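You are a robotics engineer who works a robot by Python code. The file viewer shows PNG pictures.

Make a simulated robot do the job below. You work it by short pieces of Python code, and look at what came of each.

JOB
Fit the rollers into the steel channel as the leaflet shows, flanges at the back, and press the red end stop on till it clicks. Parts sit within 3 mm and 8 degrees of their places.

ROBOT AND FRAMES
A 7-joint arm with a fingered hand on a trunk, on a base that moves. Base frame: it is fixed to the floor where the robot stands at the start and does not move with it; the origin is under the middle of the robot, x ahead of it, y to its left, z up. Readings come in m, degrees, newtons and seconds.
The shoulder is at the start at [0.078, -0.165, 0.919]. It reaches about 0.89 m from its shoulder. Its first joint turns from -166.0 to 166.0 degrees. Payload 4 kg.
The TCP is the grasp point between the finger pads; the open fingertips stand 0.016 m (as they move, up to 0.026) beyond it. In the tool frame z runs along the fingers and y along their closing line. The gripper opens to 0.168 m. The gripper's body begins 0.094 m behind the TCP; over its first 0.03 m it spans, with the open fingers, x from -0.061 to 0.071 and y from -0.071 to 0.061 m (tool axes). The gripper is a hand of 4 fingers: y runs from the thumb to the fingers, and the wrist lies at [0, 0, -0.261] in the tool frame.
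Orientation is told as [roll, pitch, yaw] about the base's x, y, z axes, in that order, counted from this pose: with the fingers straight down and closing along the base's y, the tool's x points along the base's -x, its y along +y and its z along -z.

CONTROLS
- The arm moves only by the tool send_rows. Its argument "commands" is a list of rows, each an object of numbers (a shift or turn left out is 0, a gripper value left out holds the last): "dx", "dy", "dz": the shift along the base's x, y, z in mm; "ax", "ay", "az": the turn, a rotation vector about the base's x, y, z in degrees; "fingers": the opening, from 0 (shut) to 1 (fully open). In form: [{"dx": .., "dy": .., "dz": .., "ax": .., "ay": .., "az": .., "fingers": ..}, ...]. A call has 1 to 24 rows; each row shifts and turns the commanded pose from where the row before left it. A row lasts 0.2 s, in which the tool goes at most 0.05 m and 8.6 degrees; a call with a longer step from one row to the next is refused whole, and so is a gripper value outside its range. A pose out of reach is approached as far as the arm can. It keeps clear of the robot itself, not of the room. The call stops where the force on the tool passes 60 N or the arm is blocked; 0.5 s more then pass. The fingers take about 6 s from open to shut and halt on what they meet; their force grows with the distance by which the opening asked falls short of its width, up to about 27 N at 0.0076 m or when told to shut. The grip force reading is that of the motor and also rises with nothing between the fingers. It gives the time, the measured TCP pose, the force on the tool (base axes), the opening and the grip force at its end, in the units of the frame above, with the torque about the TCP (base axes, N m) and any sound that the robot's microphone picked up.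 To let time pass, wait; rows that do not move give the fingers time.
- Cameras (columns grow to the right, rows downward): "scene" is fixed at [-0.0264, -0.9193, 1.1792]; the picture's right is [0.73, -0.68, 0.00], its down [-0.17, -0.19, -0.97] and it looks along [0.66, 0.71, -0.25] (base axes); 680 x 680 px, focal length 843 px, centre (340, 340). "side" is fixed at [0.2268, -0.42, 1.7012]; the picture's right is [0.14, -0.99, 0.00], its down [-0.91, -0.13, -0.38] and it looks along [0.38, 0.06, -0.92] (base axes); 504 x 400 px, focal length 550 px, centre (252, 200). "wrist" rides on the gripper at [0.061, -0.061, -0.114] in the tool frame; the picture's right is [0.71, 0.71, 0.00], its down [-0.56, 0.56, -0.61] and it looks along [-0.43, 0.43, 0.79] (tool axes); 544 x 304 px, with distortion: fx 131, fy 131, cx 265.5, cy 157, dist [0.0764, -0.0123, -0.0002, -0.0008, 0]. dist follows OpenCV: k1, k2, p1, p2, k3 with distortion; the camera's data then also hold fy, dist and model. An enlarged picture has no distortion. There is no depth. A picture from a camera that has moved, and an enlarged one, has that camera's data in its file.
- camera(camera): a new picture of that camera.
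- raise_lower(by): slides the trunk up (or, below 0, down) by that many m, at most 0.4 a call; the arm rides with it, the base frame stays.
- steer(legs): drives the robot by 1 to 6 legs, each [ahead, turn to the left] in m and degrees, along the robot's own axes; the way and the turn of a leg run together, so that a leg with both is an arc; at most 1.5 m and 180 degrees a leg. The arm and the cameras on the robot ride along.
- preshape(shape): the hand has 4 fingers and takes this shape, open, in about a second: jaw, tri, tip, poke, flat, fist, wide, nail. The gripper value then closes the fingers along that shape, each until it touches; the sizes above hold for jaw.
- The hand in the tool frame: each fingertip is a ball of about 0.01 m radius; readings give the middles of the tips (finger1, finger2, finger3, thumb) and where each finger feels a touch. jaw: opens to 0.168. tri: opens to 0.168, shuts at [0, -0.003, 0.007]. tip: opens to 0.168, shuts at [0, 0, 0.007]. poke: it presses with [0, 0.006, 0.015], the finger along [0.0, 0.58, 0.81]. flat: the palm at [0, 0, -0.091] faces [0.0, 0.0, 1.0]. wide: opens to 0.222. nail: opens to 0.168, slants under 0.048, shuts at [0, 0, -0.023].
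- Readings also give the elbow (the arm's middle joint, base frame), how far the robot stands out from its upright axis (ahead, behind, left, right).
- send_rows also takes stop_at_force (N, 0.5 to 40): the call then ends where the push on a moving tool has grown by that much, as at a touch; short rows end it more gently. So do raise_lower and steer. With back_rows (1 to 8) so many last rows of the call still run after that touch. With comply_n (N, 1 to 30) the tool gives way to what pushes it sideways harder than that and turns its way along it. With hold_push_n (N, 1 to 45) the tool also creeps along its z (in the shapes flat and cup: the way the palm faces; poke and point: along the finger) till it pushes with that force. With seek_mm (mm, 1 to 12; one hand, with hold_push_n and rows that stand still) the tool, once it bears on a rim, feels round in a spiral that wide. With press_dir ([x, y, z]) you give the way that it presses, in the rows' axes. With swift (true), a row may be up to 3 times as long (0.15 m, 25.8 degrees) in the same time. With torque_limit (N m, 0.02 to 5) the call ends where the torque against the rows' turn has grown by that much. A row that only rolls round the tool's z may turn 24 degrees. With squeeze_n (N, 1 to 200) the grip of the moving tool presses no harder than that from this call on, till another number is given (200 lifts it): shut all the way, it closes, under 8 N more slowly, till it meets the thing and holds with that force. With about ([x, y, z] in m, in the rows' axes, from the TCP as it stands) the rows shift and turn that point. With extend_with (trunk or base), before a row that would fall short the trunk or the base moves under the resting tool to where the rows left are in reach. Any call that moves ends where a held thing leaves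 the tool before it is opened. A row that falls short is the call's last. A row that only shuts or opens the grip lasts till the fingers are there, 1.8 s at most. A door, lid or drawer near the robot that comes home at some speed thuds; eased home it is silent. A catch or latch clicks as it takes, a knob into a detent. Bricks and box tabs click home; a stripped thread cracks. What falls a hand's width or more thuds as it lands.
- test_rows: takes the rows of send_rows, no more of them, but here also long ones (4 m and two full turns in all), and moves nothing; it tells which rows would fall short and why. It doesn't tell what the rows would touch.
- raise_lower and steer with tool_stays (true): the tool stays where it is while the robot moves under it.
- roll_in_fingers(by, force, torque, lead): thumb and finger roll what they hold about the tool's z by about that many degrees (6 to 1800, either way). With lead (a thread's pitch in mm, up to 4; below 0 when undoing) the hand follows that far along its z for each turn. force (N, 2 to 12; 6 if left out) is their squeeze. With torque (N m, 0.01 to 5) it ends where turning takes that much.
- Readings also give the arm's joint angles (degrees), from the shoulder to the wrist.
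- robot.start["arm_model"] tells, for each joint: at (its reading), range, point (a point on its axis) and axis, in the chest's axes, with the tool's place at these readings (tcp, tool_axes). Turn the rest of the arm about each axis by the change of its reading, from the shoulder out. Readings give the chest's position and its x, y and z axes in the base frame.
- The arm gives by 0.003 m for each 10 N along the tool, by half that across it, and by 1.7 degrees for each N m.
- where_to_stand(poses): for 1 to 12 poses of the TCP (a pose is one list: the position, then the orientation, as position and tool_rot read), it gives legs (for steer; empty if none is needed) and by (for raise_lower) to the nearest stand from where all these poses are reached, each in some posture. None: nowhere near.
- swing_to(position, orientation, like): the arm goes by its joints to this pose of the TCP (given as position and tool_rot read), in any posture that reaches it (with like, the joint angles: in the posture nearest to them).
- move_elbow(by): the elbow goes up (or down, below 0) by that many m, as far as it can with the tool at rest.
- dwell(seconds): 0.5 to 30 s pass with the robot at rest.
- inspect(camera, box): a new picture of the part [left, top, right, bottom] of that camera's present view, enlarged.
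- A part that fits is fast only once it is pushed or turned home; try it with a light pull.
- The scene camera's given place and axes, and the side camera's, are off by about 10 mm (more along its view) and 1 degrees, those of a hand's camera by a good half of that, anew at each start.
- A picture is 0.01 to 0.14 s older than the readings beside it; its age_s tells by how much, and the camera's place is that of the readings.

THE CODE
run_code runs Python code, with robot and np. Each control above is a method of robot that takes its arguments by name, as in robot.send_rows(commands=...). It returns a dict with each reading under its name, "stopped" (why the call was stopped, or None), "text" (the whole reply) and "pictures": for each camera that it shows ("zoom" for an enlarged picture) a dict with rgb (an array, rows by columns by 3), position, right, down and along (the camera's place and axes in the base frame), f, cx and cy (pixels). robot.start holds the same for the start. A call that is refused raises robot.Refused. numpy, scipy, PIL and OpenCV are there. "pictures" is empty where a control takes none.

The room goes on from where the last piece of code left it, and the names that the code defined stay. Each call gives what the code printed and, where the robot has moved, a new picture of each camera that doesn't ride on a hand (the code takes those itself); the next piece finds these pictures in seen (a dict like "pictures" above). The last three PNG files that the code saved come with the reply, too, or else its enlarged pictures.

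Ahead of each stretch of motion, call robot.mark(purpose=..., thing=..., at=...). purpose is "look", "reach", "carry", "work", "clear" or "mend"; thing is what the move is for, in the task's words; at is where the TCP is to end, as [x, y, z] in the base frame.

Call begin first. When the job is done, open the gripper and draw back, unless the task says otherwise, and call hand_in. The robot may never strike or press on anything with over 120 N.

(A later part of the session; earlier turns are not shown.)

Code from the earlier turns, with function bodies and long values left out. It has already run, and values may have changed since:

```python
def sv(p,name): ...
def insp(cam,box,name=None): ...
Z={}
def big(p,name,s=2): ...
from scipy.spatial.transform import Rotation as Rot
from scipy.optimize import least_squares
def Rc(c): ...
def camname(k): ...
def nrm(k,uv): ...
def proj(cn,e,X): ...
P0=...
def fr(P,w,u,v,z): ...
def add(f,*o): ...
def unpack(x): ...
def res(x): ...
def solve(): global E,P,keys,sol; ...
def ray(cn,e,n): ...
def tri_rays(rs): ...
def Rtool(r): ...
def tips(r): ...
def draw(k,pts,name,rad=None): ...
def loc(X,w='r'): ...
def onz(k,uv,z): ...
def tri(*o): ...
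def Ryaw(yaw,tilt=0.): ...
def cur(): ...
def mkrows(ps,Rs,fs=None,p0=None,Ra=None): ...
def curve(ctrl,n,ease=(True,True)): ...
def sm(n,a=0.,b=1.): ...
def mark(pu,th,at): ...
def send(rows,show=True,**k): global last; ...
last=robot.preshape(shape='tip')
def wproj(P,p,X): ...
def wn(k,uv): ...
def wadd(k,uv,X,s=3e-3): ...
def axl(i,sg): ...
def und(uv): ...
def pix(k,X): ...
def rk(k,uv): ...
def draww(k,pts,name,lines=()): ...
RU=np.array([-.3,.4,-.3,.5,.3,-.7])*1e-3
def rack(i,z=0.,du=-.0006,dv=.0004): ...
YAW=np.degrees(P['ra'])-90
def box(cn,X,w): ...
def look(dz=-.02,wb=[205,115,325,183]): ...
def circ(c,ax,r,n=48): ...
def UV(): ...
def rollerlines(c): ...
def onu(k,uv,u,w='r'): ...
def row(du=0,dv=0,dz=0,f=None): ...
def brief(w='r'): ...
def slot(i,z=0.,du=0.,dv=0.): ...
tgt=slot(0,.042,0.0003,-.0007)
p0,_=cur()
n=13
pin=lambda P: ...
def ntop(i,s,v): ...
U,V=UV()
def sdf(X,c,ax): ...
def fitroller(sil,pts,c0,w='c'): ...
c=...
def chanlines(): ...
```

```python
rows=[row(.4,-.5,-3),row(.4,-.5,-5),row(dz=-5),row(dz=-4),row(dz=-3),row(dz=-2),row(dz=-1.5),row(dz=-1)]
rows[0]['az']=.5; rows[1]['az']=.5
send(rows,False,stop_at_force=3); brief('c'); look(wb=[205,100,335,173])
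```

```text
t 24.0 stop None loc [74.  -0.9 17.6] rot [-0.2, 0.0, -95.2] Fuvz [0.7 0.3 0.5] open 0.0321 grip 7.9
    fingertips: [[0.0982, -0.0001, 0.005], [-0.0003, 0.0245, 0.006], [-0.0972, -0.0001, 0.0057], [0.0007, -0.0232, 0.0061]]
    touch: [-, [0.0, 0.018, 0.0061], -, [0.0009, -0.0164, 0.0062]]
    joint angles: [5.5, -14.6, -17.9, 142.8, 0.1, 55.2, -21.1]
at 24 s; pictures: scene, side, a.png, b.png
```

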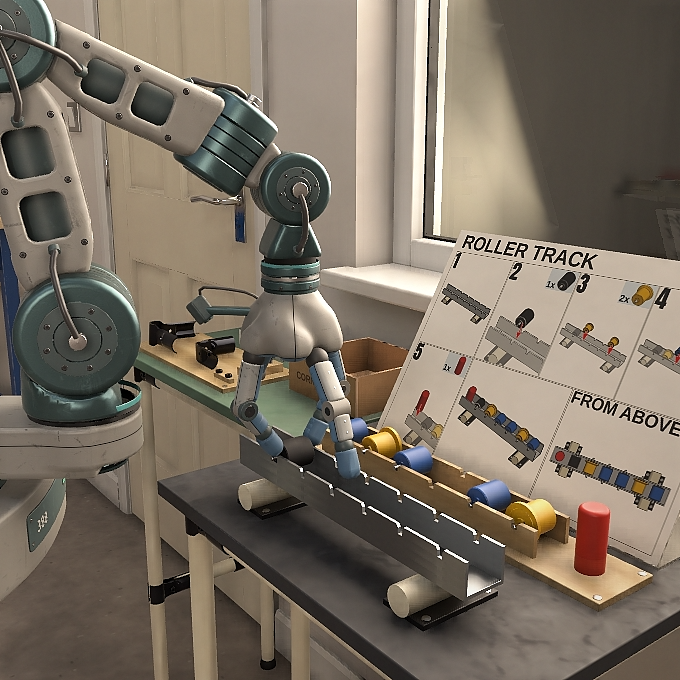

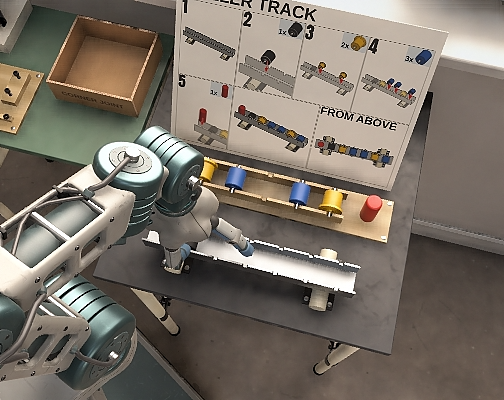

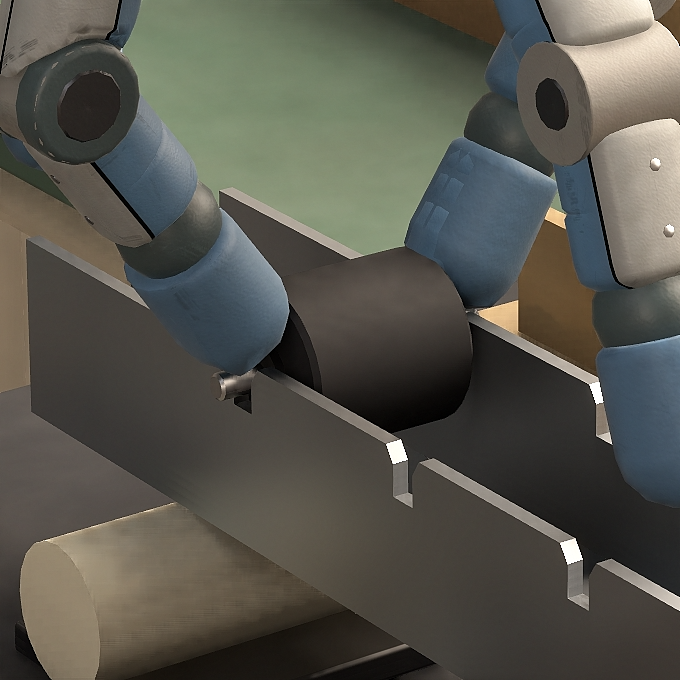

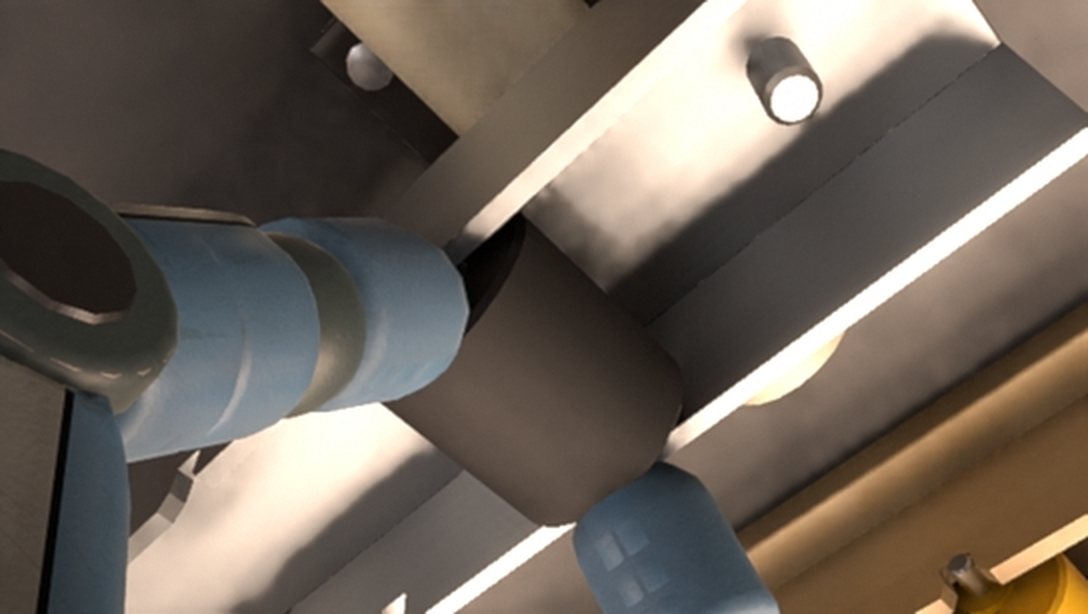

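```python
CMD=[np.array(last['position'])+.00055*U+.00015*V, Ryaw(YAW+1.0)]
def send(rows,show=False,**k):
    global last
    last=robot.send_rows(commands=rows,**k)
    if last['stopped']: CMD[0],CMD[1]=cur()
    else:
        for r in rows:
            CMD[0]=CMD[0]+np.array([r.get(a,0) for a in ('dx','dy','dz')])*1e-3
            CMD[1]=Rot.from_rotvec(np.radians([r.get(a,0) for a in ('ax','ay','az')]))*CMD[1]
    if show: print(last['text'])
    return last
def rowsto(ctrl,n,R=None,f=None,span=(0.,1.),Rs=None):
    if Rs is None:
        rv=((R or CMD[1])*CMD[1].inv()).as_rotvec() if R is not None else np.zeros(3)
        Rs=[Rot.from_rotvec(rv*s)*CMD[1] for s in sm(n,*span)]
    fs=None if f is None else [None if x is None else x/.168 for x in (f if isinstance(f,list) else [f]*n)]
    return mkrows(curve([CMD[0]]+list(ctrl),n),Rs,fs,CMD[0],CMD[1])
def go(ctrl,n,R=None,f=None,span=(0.,1.),Rs=None,**k):
    rows=rowsto(ctrl,n,R,f,span,Rs)
    t=robot.test_rows(commands=rows)['text']
    if not t.startswith('every'): raise RuntimeError(t)
    return send(rows,**k)
def rack(i,z=0.,du=0.,dv=0.0004): return fr(P,'r',P['a1']+i*P['rp']+RU[i]+du,dv,z)
YAW=np.degrees(P['ra'])-90+.3
mark('clear','black roller',slot(0,.05))
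send([row(dz=-1.2),row(f=.042)]); brief('c')
Z['c']=insp('scene',box('scene',slot(0),114),'c.png')
mark('reach','yellow roller',rack(1,.017))
go([slot(0,.075),rack(1,.11),rack(1,.0175)],14,Ryaw(YAW)); brief(); print(loc(rack(1,.0172))); look()
```

```text
t 25.5 stop None loc [73.7 -2.3 15.8] rot [-0.2, 0.0, -95.2] Fuvz [0.1 0.2 0.1] open 0.0423 grip 0.1
    fingertips: [[0.1192, -0.0008, -0.0085], [0.0001, 0.0303, 0.0062], [-0.1189, 0.0002, -0.0085], [-0.0008, -0.0293, 0.0057]]
    joint angles: [5.5, -14.6, -17.8, 143.0, 0.1, 54.9, -21.1]
t 28.6 stop None loc [84.1 -1.  17.5] rot [0.3, 0.1, -95.7] Fuvz [-0.1 -1.3  0.3] open 0.0427 grip 0.0
    fingertips: [[0.1252, -0.0006, -0.0132], [0.0001, 0.0303, 0.0062], [-0.124, 0.0006, -0.0117], [-0.0008, -0.0293, 0.0057]]
    joint angles: [-2.8, -12.7, 10.8, 119.1, -0.3, 50.0, -13.9]
[82.6964  0.4    17.2   ]
at 29 s; pictures: scene, side, c.png, a.png, b.png
```

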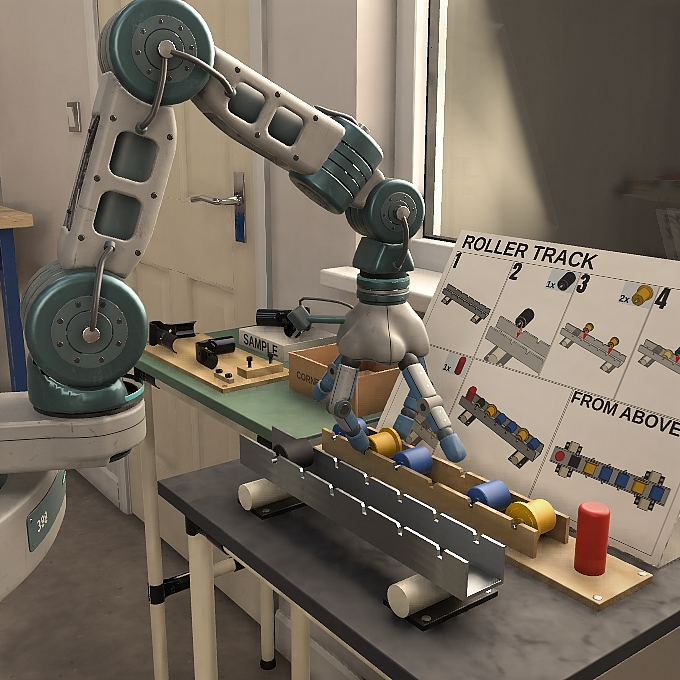

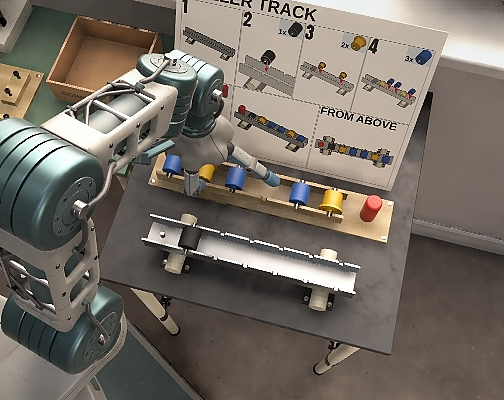

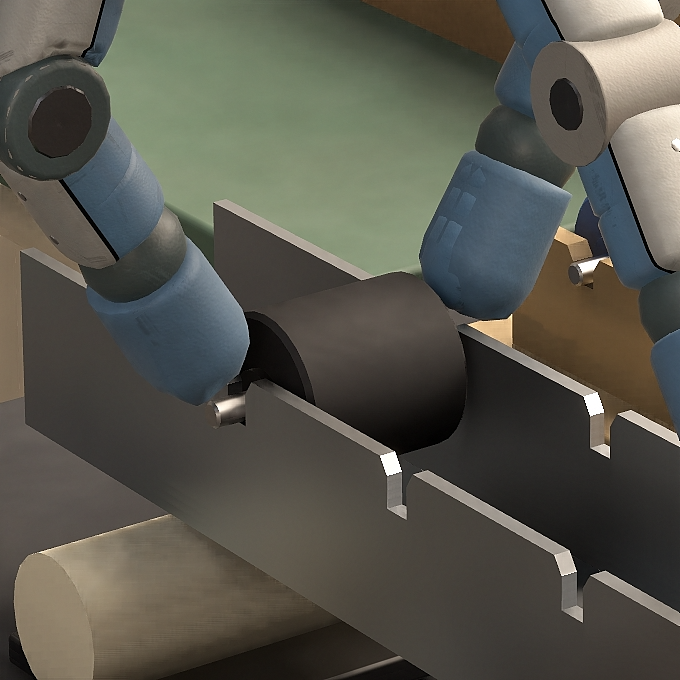

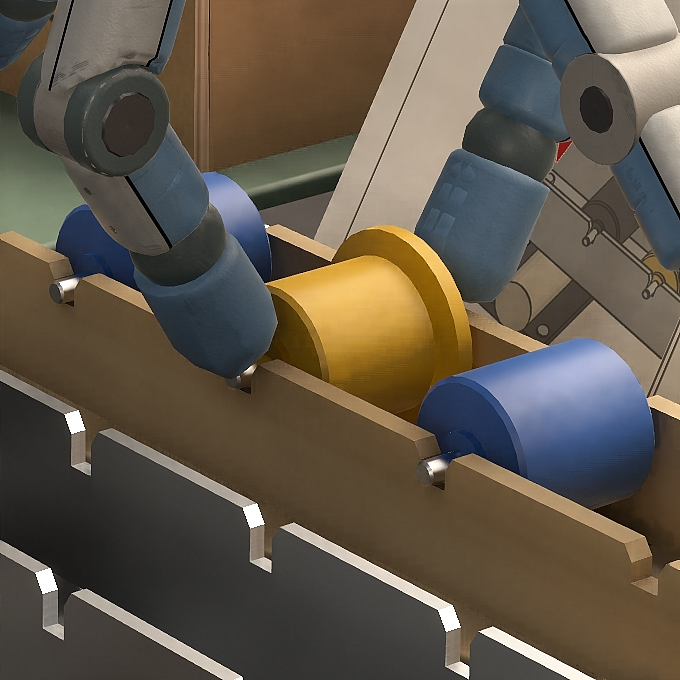

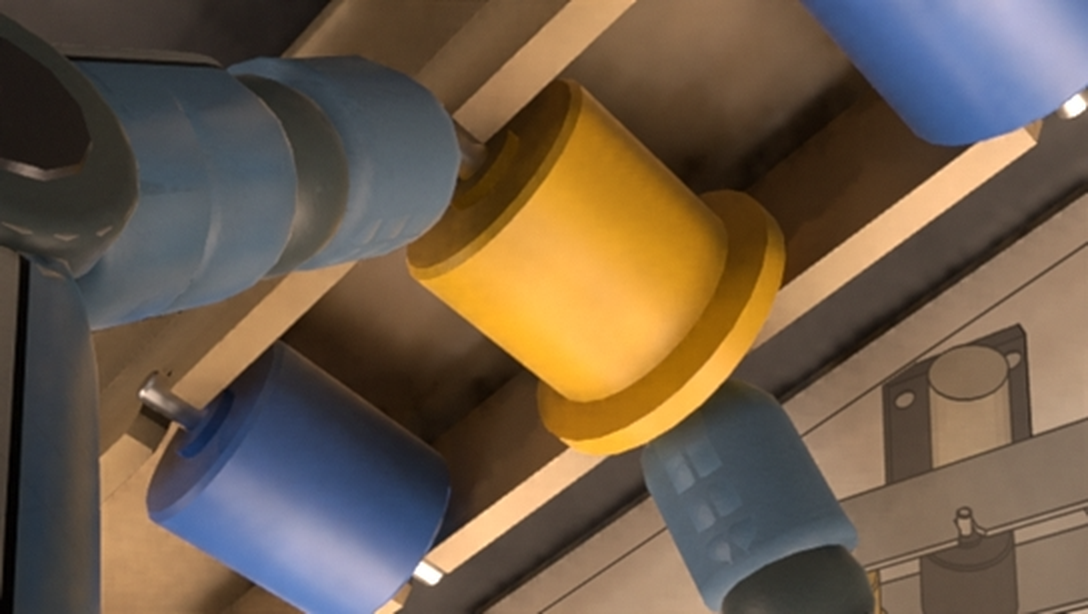

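```python
send([row(-1.2,.8,-.2,.030),row(f=.030)],squeeze_n=5); brief()
if last['grasp_force']>3:
    mark('carry','yellow roller',slot(1,.017))
    send([row(dz=d) for d in (1.5,3,5,7,7,5)]); brief()
look()
```

```text
t 29.5 stop None loc [81.4 -0.4 16.7] rot [0.3, 0.1, -95.7] Fuvz [0.1 1.1 0.2] open 0.0364 grip 4.5
    fingertips: [[0.1211, -0.0004, -0.0092], [0.0, 0.0258, 0.0061], [-0.1205, -0.0005, -0.0093], [-0.0005, -0.0243, 0.0059]]
    touch: [-, [-0.0011, 0.0248, 0.0142], -, [0.0002, -0.0223, 0.0123]]
    joint angles: [-2.9, -12.7, 10.8, 119.3, -0.3, 49.7, -13.7]
t 31.1 stop None loc [82.6 -1.5 45.7] rot [0.3, 0.1, -95.7] Fuvz [0.2 0.2 0. ] open 0.0351 grip 4.8
    fingertips: [[0.1024, 0.0005, 0.0028], [0.0003, 0.0249, 0.0062], [-0.1021, -0.0003, 0.0022], [-0.0005, -0.0243, 0.0059]]
    touch: [-, [0.0003, 0.0172, 0.0068], -, [-0.0005, -0.0173, 0.006]]
    joint angles: [-3.0, -12.6, 7.4, 116.9, -0.3, 55.4, -13.7]
at 31 s; pictures: scene, side, a.png, b.png
```

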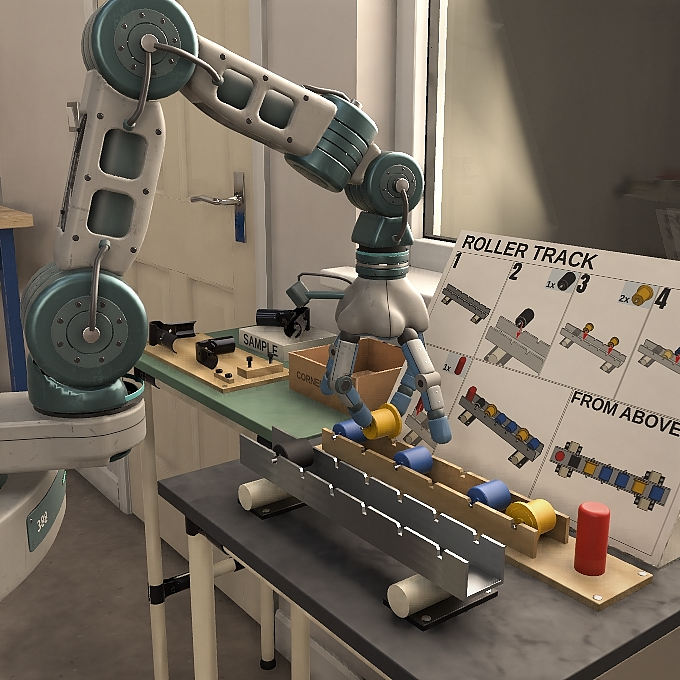

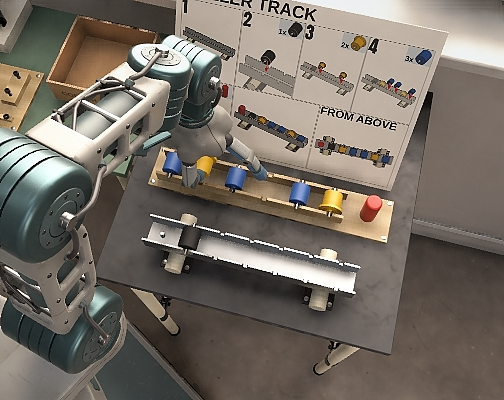

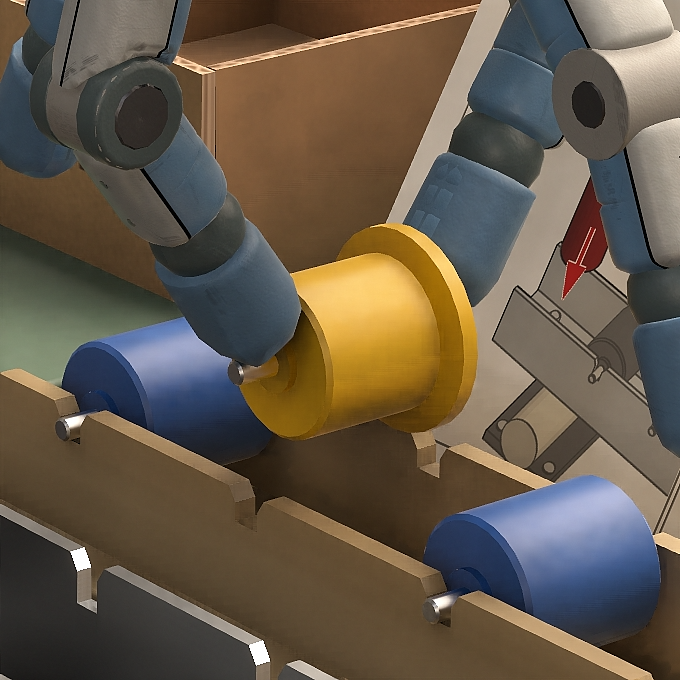

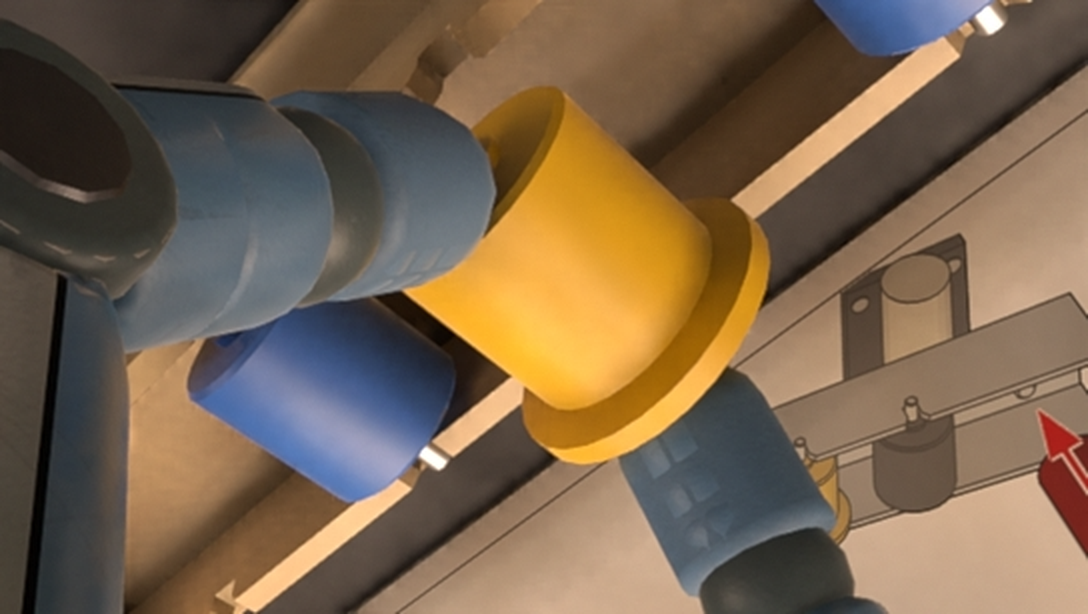

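```python
go([CMD[0]+[0,0,.06],slot(1,.08),slot(1,.046)],12); brief('c'); look(wb=[205,100,335,173])
Z['s']=insp('side',box('side',slot(1,.02),84)); big(Z['s'],'c.png')
def held(off=(0,0,.021)): return np.array(last['position'])+Rtool(last)@np.array(off)
def overlay(c,fl=0):
    L=rollerlines(c)
    if fl: L+=[circ(c+fl*.0127*V,V,.021),circ(c+fl*.0167*V,V,.021)]
    draww('w',[ntop(i,s,v)(P) for i in range(6) for s in (1,-1) for v in ('bi','fi') if abs(loc(slot(i),'c')[0]-loc(c,'c')[0])<70],'b.png',L); draww('c',[],'a.png',L)
c=held(); print(loc(c,'c'),loc(slot(1),'c')); overlay(c,1)
```

```text
t 33.7 stop None loc [126.   -3.3  45. ] rot [0.3, 0.2, -95.7] Fuvz [ 0.3  0.3 -0.3] open 0.0351 grip 5.1
    fingertips: [[0.1024, 0.0005, 0.0028], [0.0003, 0.0249, 0.0062], [-0.1021, -0.0003, 0.0022], [-0.0005, -0.0243, 0.0059]]
    touch: [-, [0.0002, 0.0172, 0.0055], -, [0.0005, -0.0172, 0.007]]
    joint angles: [11.4, -12.2, -15.5, 134.8, -0.5, 60.6, -28.3]
[125.9146  -3.2273  23.9994] [124.2778   0.       0.    ]
at 34 s; pictures: scene, side, c.png, b.png, a.png
```

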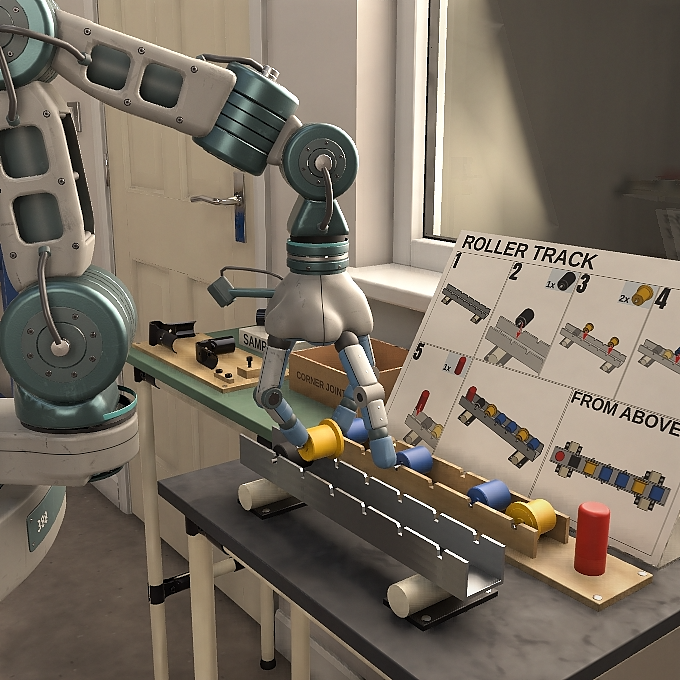

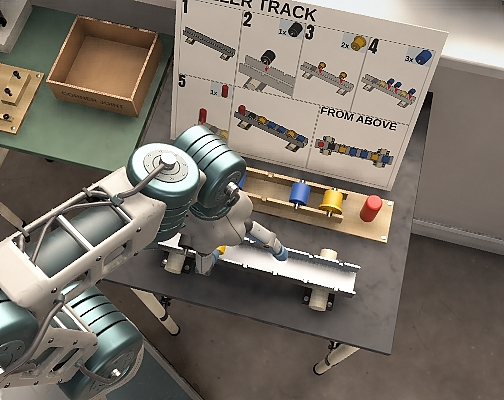

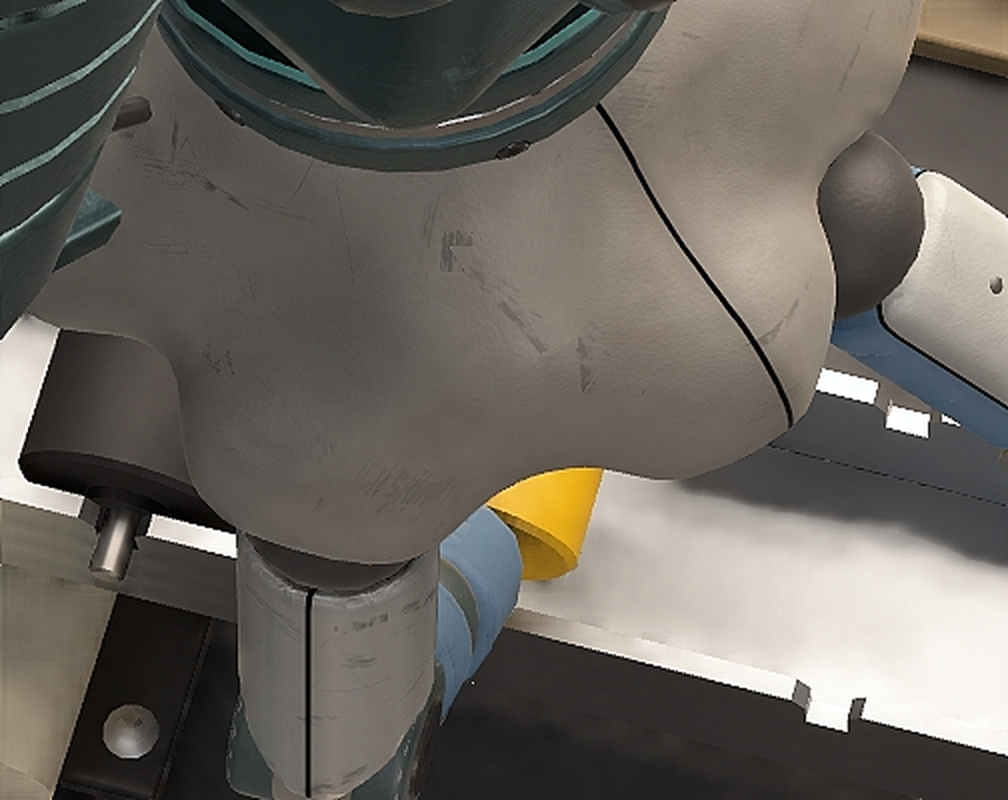

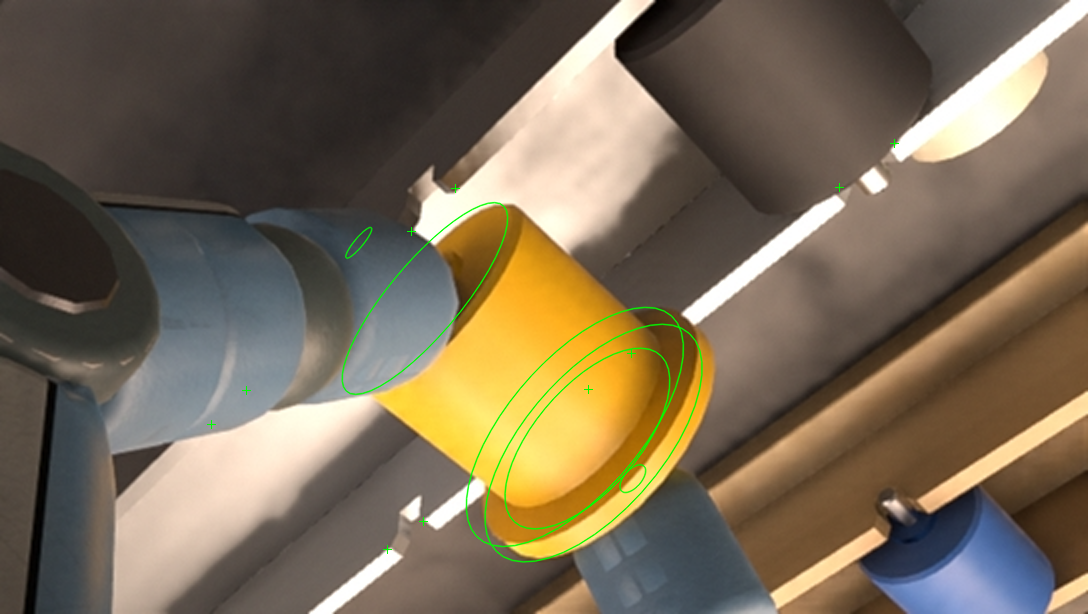

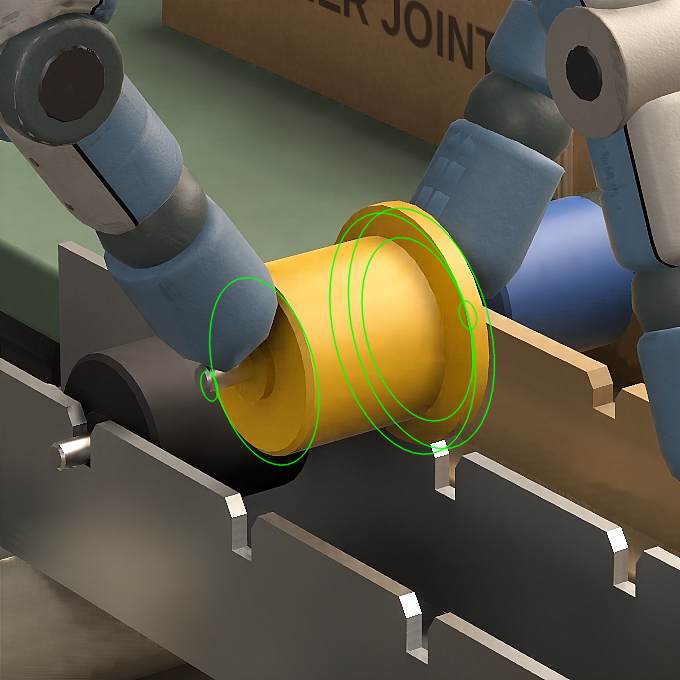

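```python
c=fitroller([('c',u) for u in [(300,250),(345,439),(277,455)]]+[('s',u) for u in [(600,475),(580,552),(545,580)]],[('c',(211,378),-1)],held())
def lower(c,i,zend=-4.3,daz=0.):
    d=loc(slot(i),'c')-loc(c,'c'); dz=zend-loc(c,'c')[2]
    assert np.abs(d[:2]).max()<5
    wts=np.array([2,4,5,5,4.5,3.5,2.5,1.5,1]); wts=wts/wts.sum(); lat=[.4,.4,.2]+[0]*6
    rows=[row(d[0]*l,d[1]*l,dz*w) for l,w in zip(lat,wts)]
    for r,l in zip(rows,lat): r['az']=daz*l
    send(rows,stop_at_force=3); brief('c'); look(wb=[205,100,335,173])
lower(c,1,-3.5)
```

```text
roller [123.   -2.4  24.6] ang [-3.  -0.4] res [ 0.4  0.4 -0.1 -0.1 -0.4  0.4 -0.1 -0.1 -0.4 -0.3 -0. ]
t 35.8 stop None loc [126.8   1.5  17.3] rot [0.2, 0.2, -95.7] Fuvz [-0.5 -1.1  0.6] open 0.0351 grip 5.3
    fingertips: [[0.1024, 0.0005, 0.0028], [0.0003, 0.0249, 0.0062], [-0.1021, -0.0003, 0.0022], [-0.0005, -0.0243, 0.0059]]
    touch: [-, [-0.0003, 0.0161, 0.0062], -, [-0.0001, -0.0176, 0.0072]]
    joint angles: [11.3, -12.1, -11.4, 137.2, -0.4, 54.1, -28.5]
at 36 s; pictures: scene, side, a.png, b.png
```

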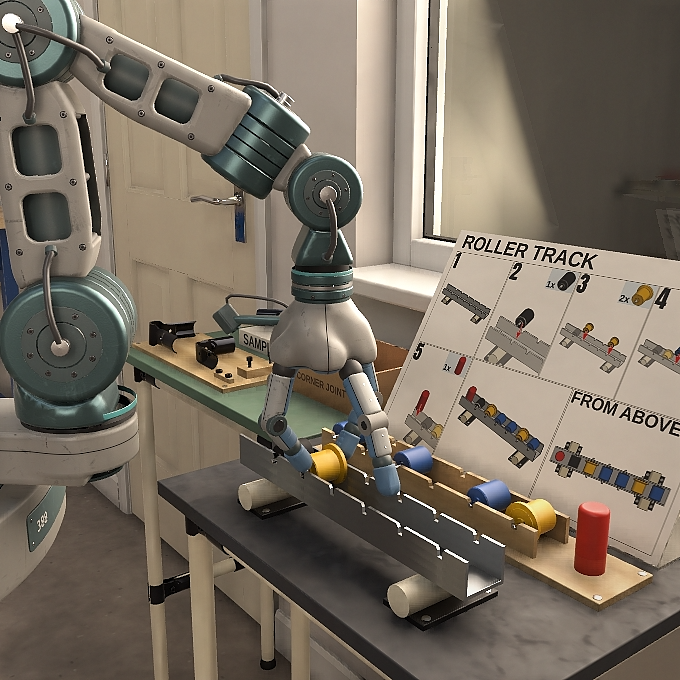

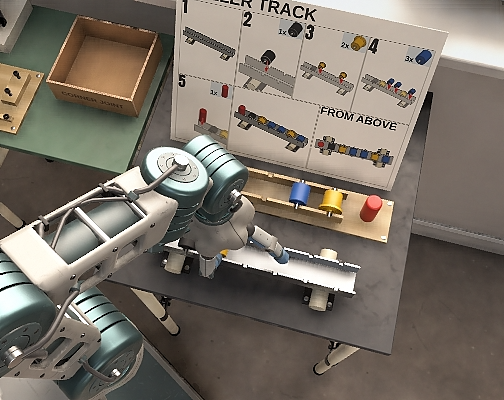

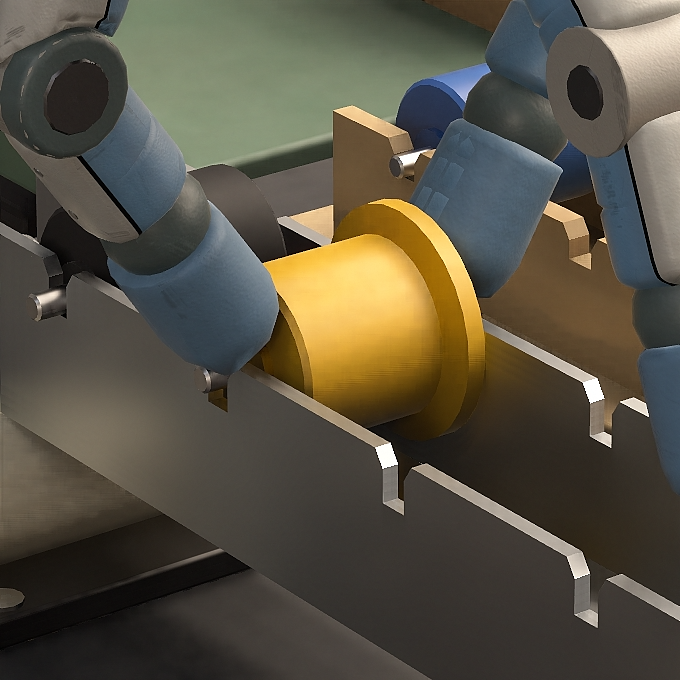

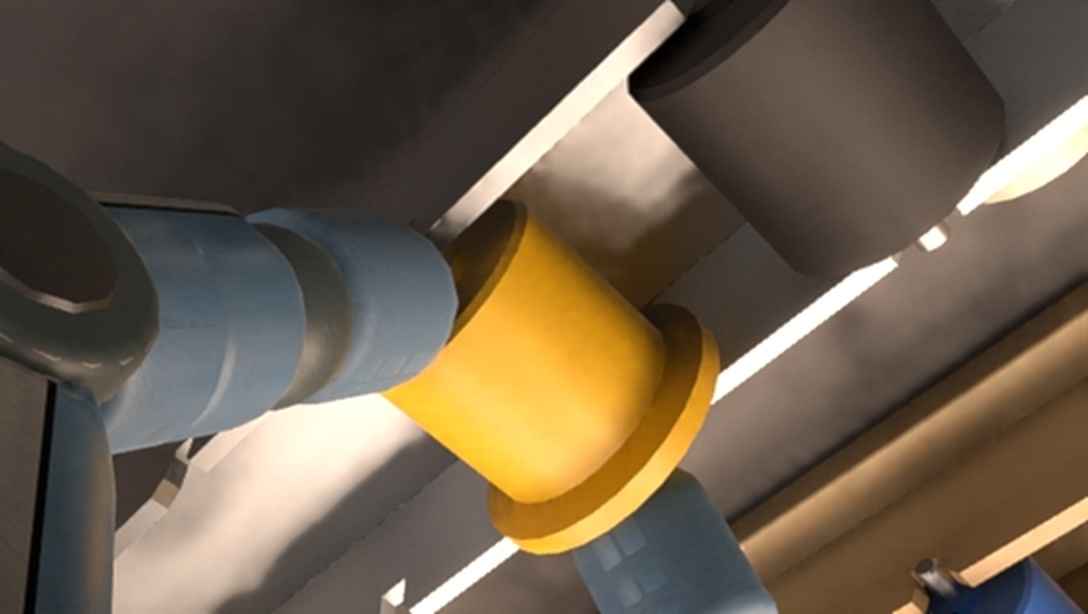

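```python
def trap(n,ramp=3):
    w=np.minimum(1,np.minimum(np.arange(1,n+1),np.arange(n,0,-1))/ramp); return np.cumsum(w)/w.sum()
def sync(): CMD[0],CMD[1]=cur()
mark('clear','yellow roller',slot(1,.045))
send([row(0,-.5,-1.2),row(f=.042)]+[row(dz=d) for d in (3,7,10,9)]); brief('c')
Z['c']=insp('scene',box('scene',slot(1),114),'c.png')
sync()
mark('reach','yellow roller',rack(5,.017))
go([slot(1,.075,.01,.01),rack(5,.115,-.01,-.03),rack(5,.055)],24,Rs=[Ryaw(YAW-180*s) for s in trap(24)]); brief(); print(loc(rack(5,.0172))); look(-.03)
```

```text
t 37.7 stop None loc [124.6   1.   46.2] rot [0.3, 0.1, -95.7] Fuvz [ 0.3  0.2 -0.3] open 0.0425 grip 0.1
    fingertips: [[0.1233, -0.0001, -0.0121], [0.0, 0.03, 0.0068], [-0.1229, 0.0001, -0.0125], [0.0001, -0.0305, 0.0066]]
    joint angles: [11.1, -12.2, -14.8, 134.1, -0.4, 60.6, -28.1]
t 43.0 stop None loc [313.9   0.5  53.6] rot [-0.1, -0.2, 84.7] Fuvz [ 0.2 -0.3  0.2] open 0.0421 grip 0.0
    fingertips: [[0.1237, -0.0004, -0.012], [0.0, 0.03, 0.0068], [-0.1241, 0.0003, -0.0114], [-0.0003, -0.031, 0.006]]
    joint angles: [-6.2, 22.1, 31.8, 80.0, -0.6, 68.3, 134.7]
[312.5072   0.4     17.2   ]
at 43 s; pictures: scene, side, c.png, a.png, b.png
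```

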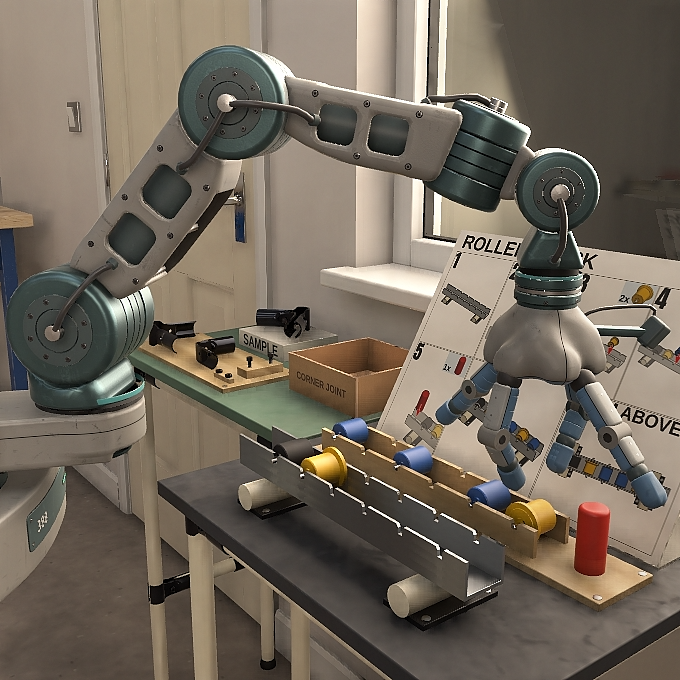

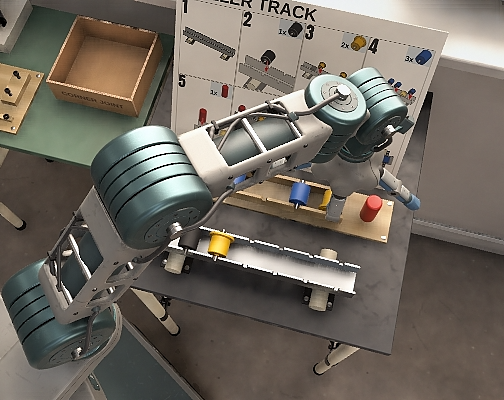

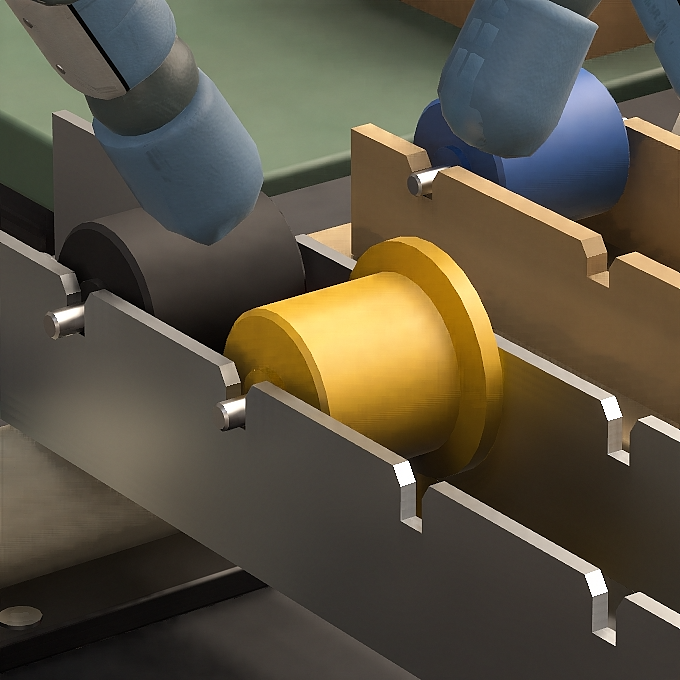

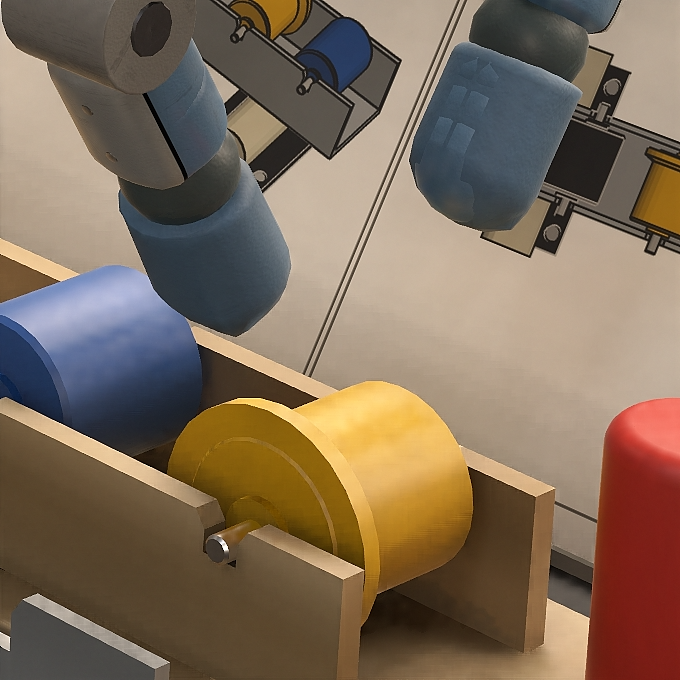

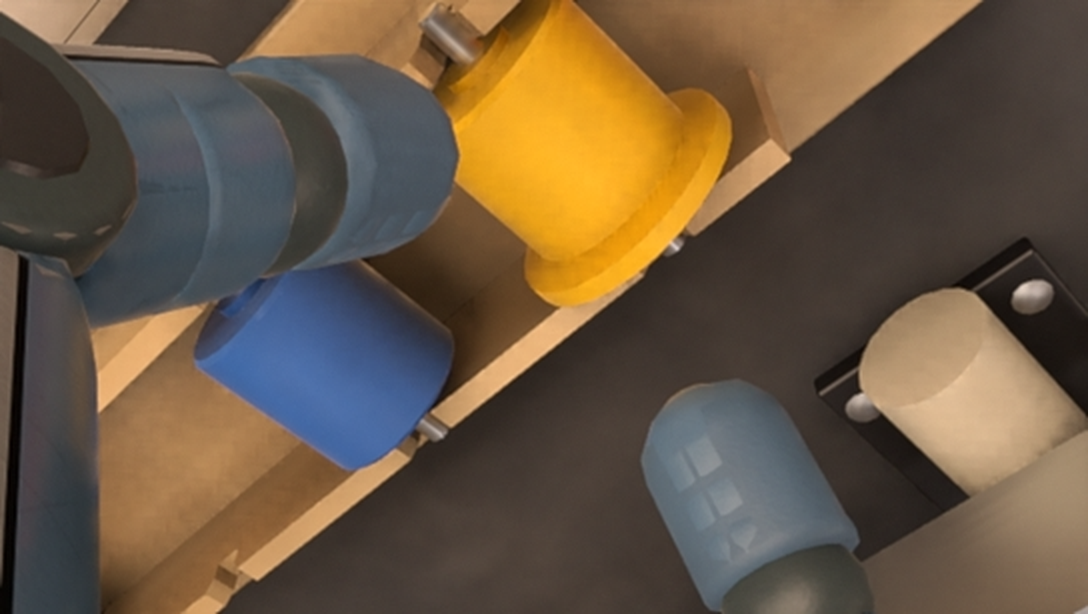

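```python
Z['w14']=Z['w'];Z['c14']=Z['c']
for X in (axl(5,1),axl(5,-1),axl(4,-1),lambda P:fr(P,'r',P['RL'],-P['rwo'],0)): print(pix('w14',X(P)))
wadd('w14',(434,20),axl(5,1)); wadd('w14',(677,247),axl(5,-1)); wadd('w14',(439,432),axl(4,-1)); wadd('w14',(790,159),lambda P:fr(P,'r',P['RL'],-P['rwo'],0),2e-3)
solve(); U,V=UV(); print(loc(last['position']))
sync()
go([rack(5,.0177,0,0.0)],7); brief(); print(loc(rack(5,.0172))); look()
Z['cx']=insp('scene',[510,430,680,600],'c.png')
```

```text
[424.5684   7.6221]
[666.0344 236.8931]
[434.3185 422.0308]
[791.8606 144.8092]
rms 0.8020902646249779 max 3.9722567180958457
scene [-14.4  -7.6   8.2] [-0.08 -0.13  0.31]
side [ 5.7  4.4 -0.4] [-0.44  0.35  0.56]
{'cx': (501.1, 0.3), 'cy': (-203.1, 0.3), 'cz': (846.1, 0.4), 'ca': (-100.2, 1.6), 'L': (353.5, 0.5), 'wi': (19.9, 0.1), 'wo': (22.9, 0.1), 'H': (34.8, 0.2), 'n1': (77.3, 0.2), 'pit': (49.8, 0.1), 'nd': (8.9, 0.1), 'rx': (637.1, 0.5), 'ry': (-192.2, 0.4), 'rz': (815.6, 0.4), 'ra': (-99.5, 1.7), 'RL': (338.2, 0.5), 'rwi': (21.0, 0.1), 'rwo': (25.7, 0.2), 'RH': (27.9, 0.2), 'a1': (24.6, 0.3), 'rp': (57.7, 0.1), 'ad': (4.5, 0.2), 'al': (27.0, 0.1), 'sv1': (-32.7, 0.3), 'sv2': (33.1, 0.3), 'su': (415.8, 0.6), 'sz': (-27.2, 0.3), 'bu': (422.8, 0.6), 'bv1': (-39.2, 0.3), 'bv2': (39.4, 0.3), 'w0': (-3.2, 0.9), 'w1': (2.7, 0.8), 'w2': (3.5, 0.5), 'w3': (-15.5, 4.0), 'w4': (-9.9, 4.7), 'w5': (2.5, 2.8), 'pu': (24.9, 0.3), 'pv': (0.2, 0.5), 'pz': (-17.7, 1.5)}
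[314.2707   1.4071  53.2407]
t 44.9 stop None loc [313.1   0.8  16.5] rot [-0.1, -0.2, 84.8] Fuvz [-0.5  0.9  0. ] open 0.0421 grip 0.1
    fingertips: [[0.1237, -0.0004, -0.012], [0.0, 0.03, 0.0068], [-0.1241, 0.0003, -0.0114], [-0.0003, -0.031, 0.006]]
    joint angles: [-6.9, 23.0, 34.0, 84.0, -0.5, 62.0, 134.2]
[312.435   0.4    17.2  ]
at 45 s; pictures: scene, side, a.png, b.png, c.png
```

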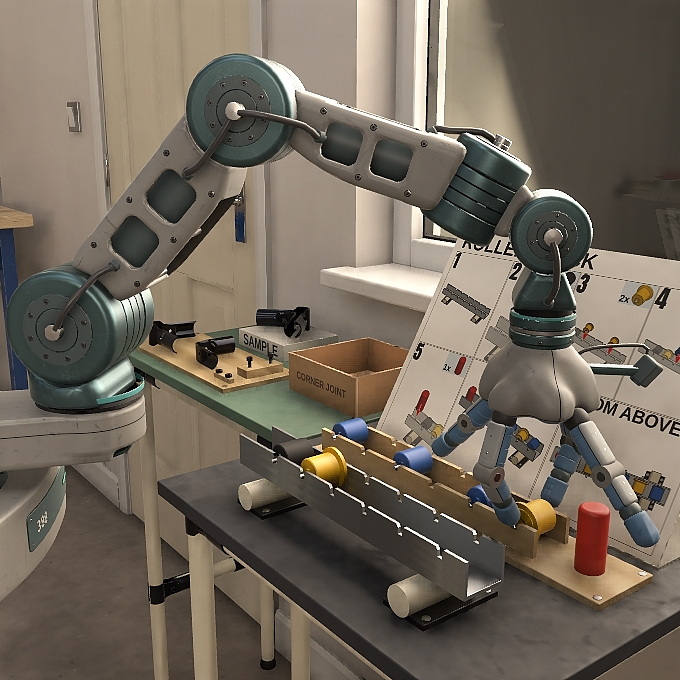

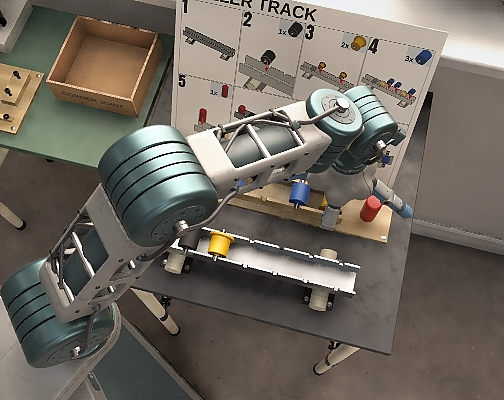

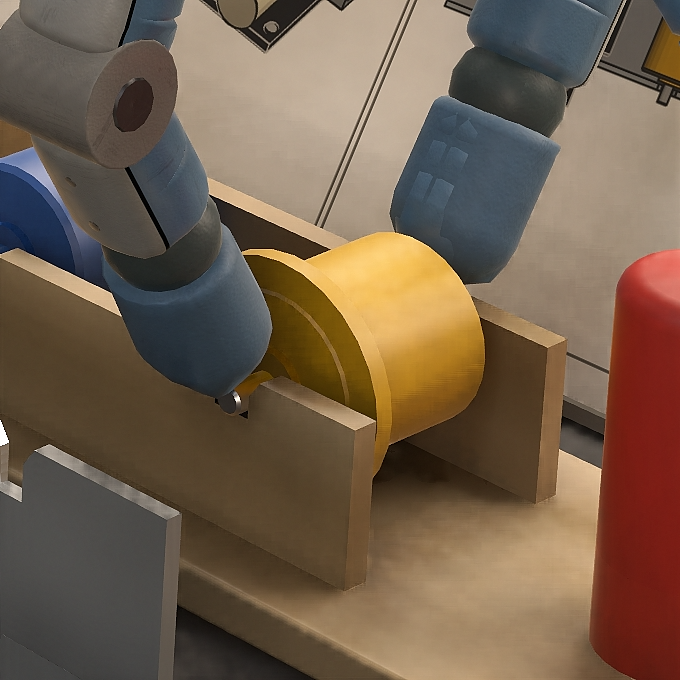

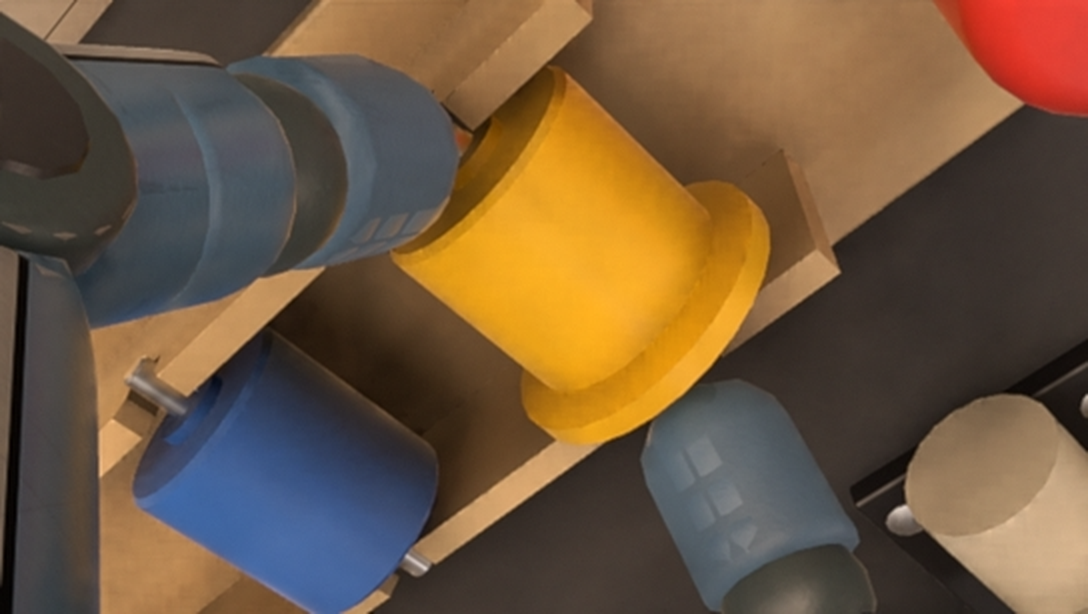

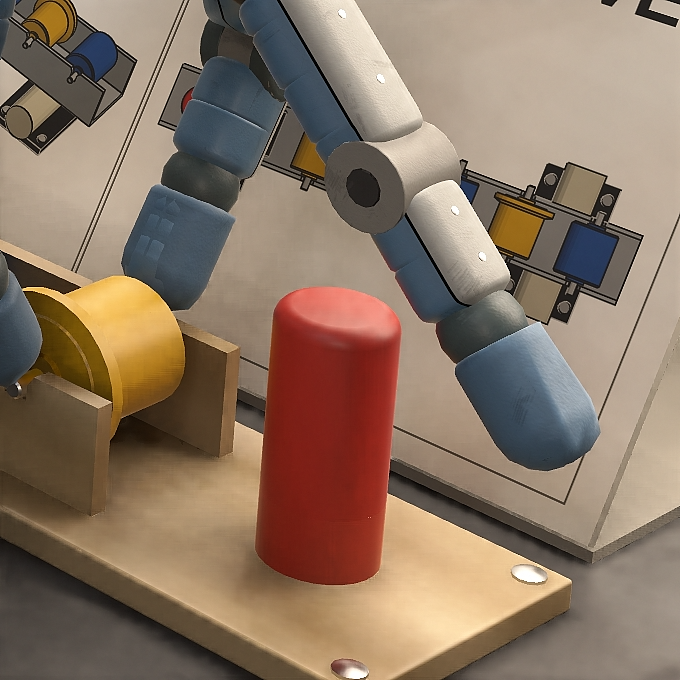

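```python
send([row(0,-.3,0,.030),row(f=.030)],squeeze_n=5); g=last['grasp_force']; brief()
if g>3:
    mark('carry','yellow roller',slot(4,.017))
    send([row(dz=d) for d in (2,4,7,10,11,9,5)]); brief()
look(); Z['cx']=insp('scene',[510,430,680,600],'c.png')
```

```text
t 46.9 stop None loc [313.2   0.9  16.5] rot [-0.3, -0.2, 84.9] Fuvz [-0.6  2.1  0. ] open 0.0341 grip 5.2
    fingertips: [[0.102, -0.0011, 0.0029], [-0.0004, 0.0243, 0.0061], [-0.1049, -0.0007, 0.0004], [0.0004, -0.0254, 0.0059]]
    touch: [-, [-0.0032, 0.0221, 0.0122], -, [-0.0039, -0.0259, 0.0152]]
    joint angles: [-6.9, 23.1, 33.8, 84.2, -0.7, 61.8, 134.3]
t 48.7 stop None loc [312.9  -0.9  64.8] rot [-0.1, -0.2, 84.8] Fuvz [0.1 0.3 0.2] open 0.0328 grip 4.8
    fingertips: [[0.102, -0.0011, 0.0029], [-0.0004, 0.0243, 0.0061], [-0.1019, 0.0002, 0.0019], [-0.0001, -0.0251, 0.0056]]
    touch: [-, [0.0002, 0.0157, 0.0068], -, [-0.0003, -0.0179, 0.0063]]
    joint angles: [-6.1, 22.2, 30.3, 80.0, -0.7, 69.6, 134.5]
at 49 s; pictures: scene, side, a.png, b.png, c.png
```

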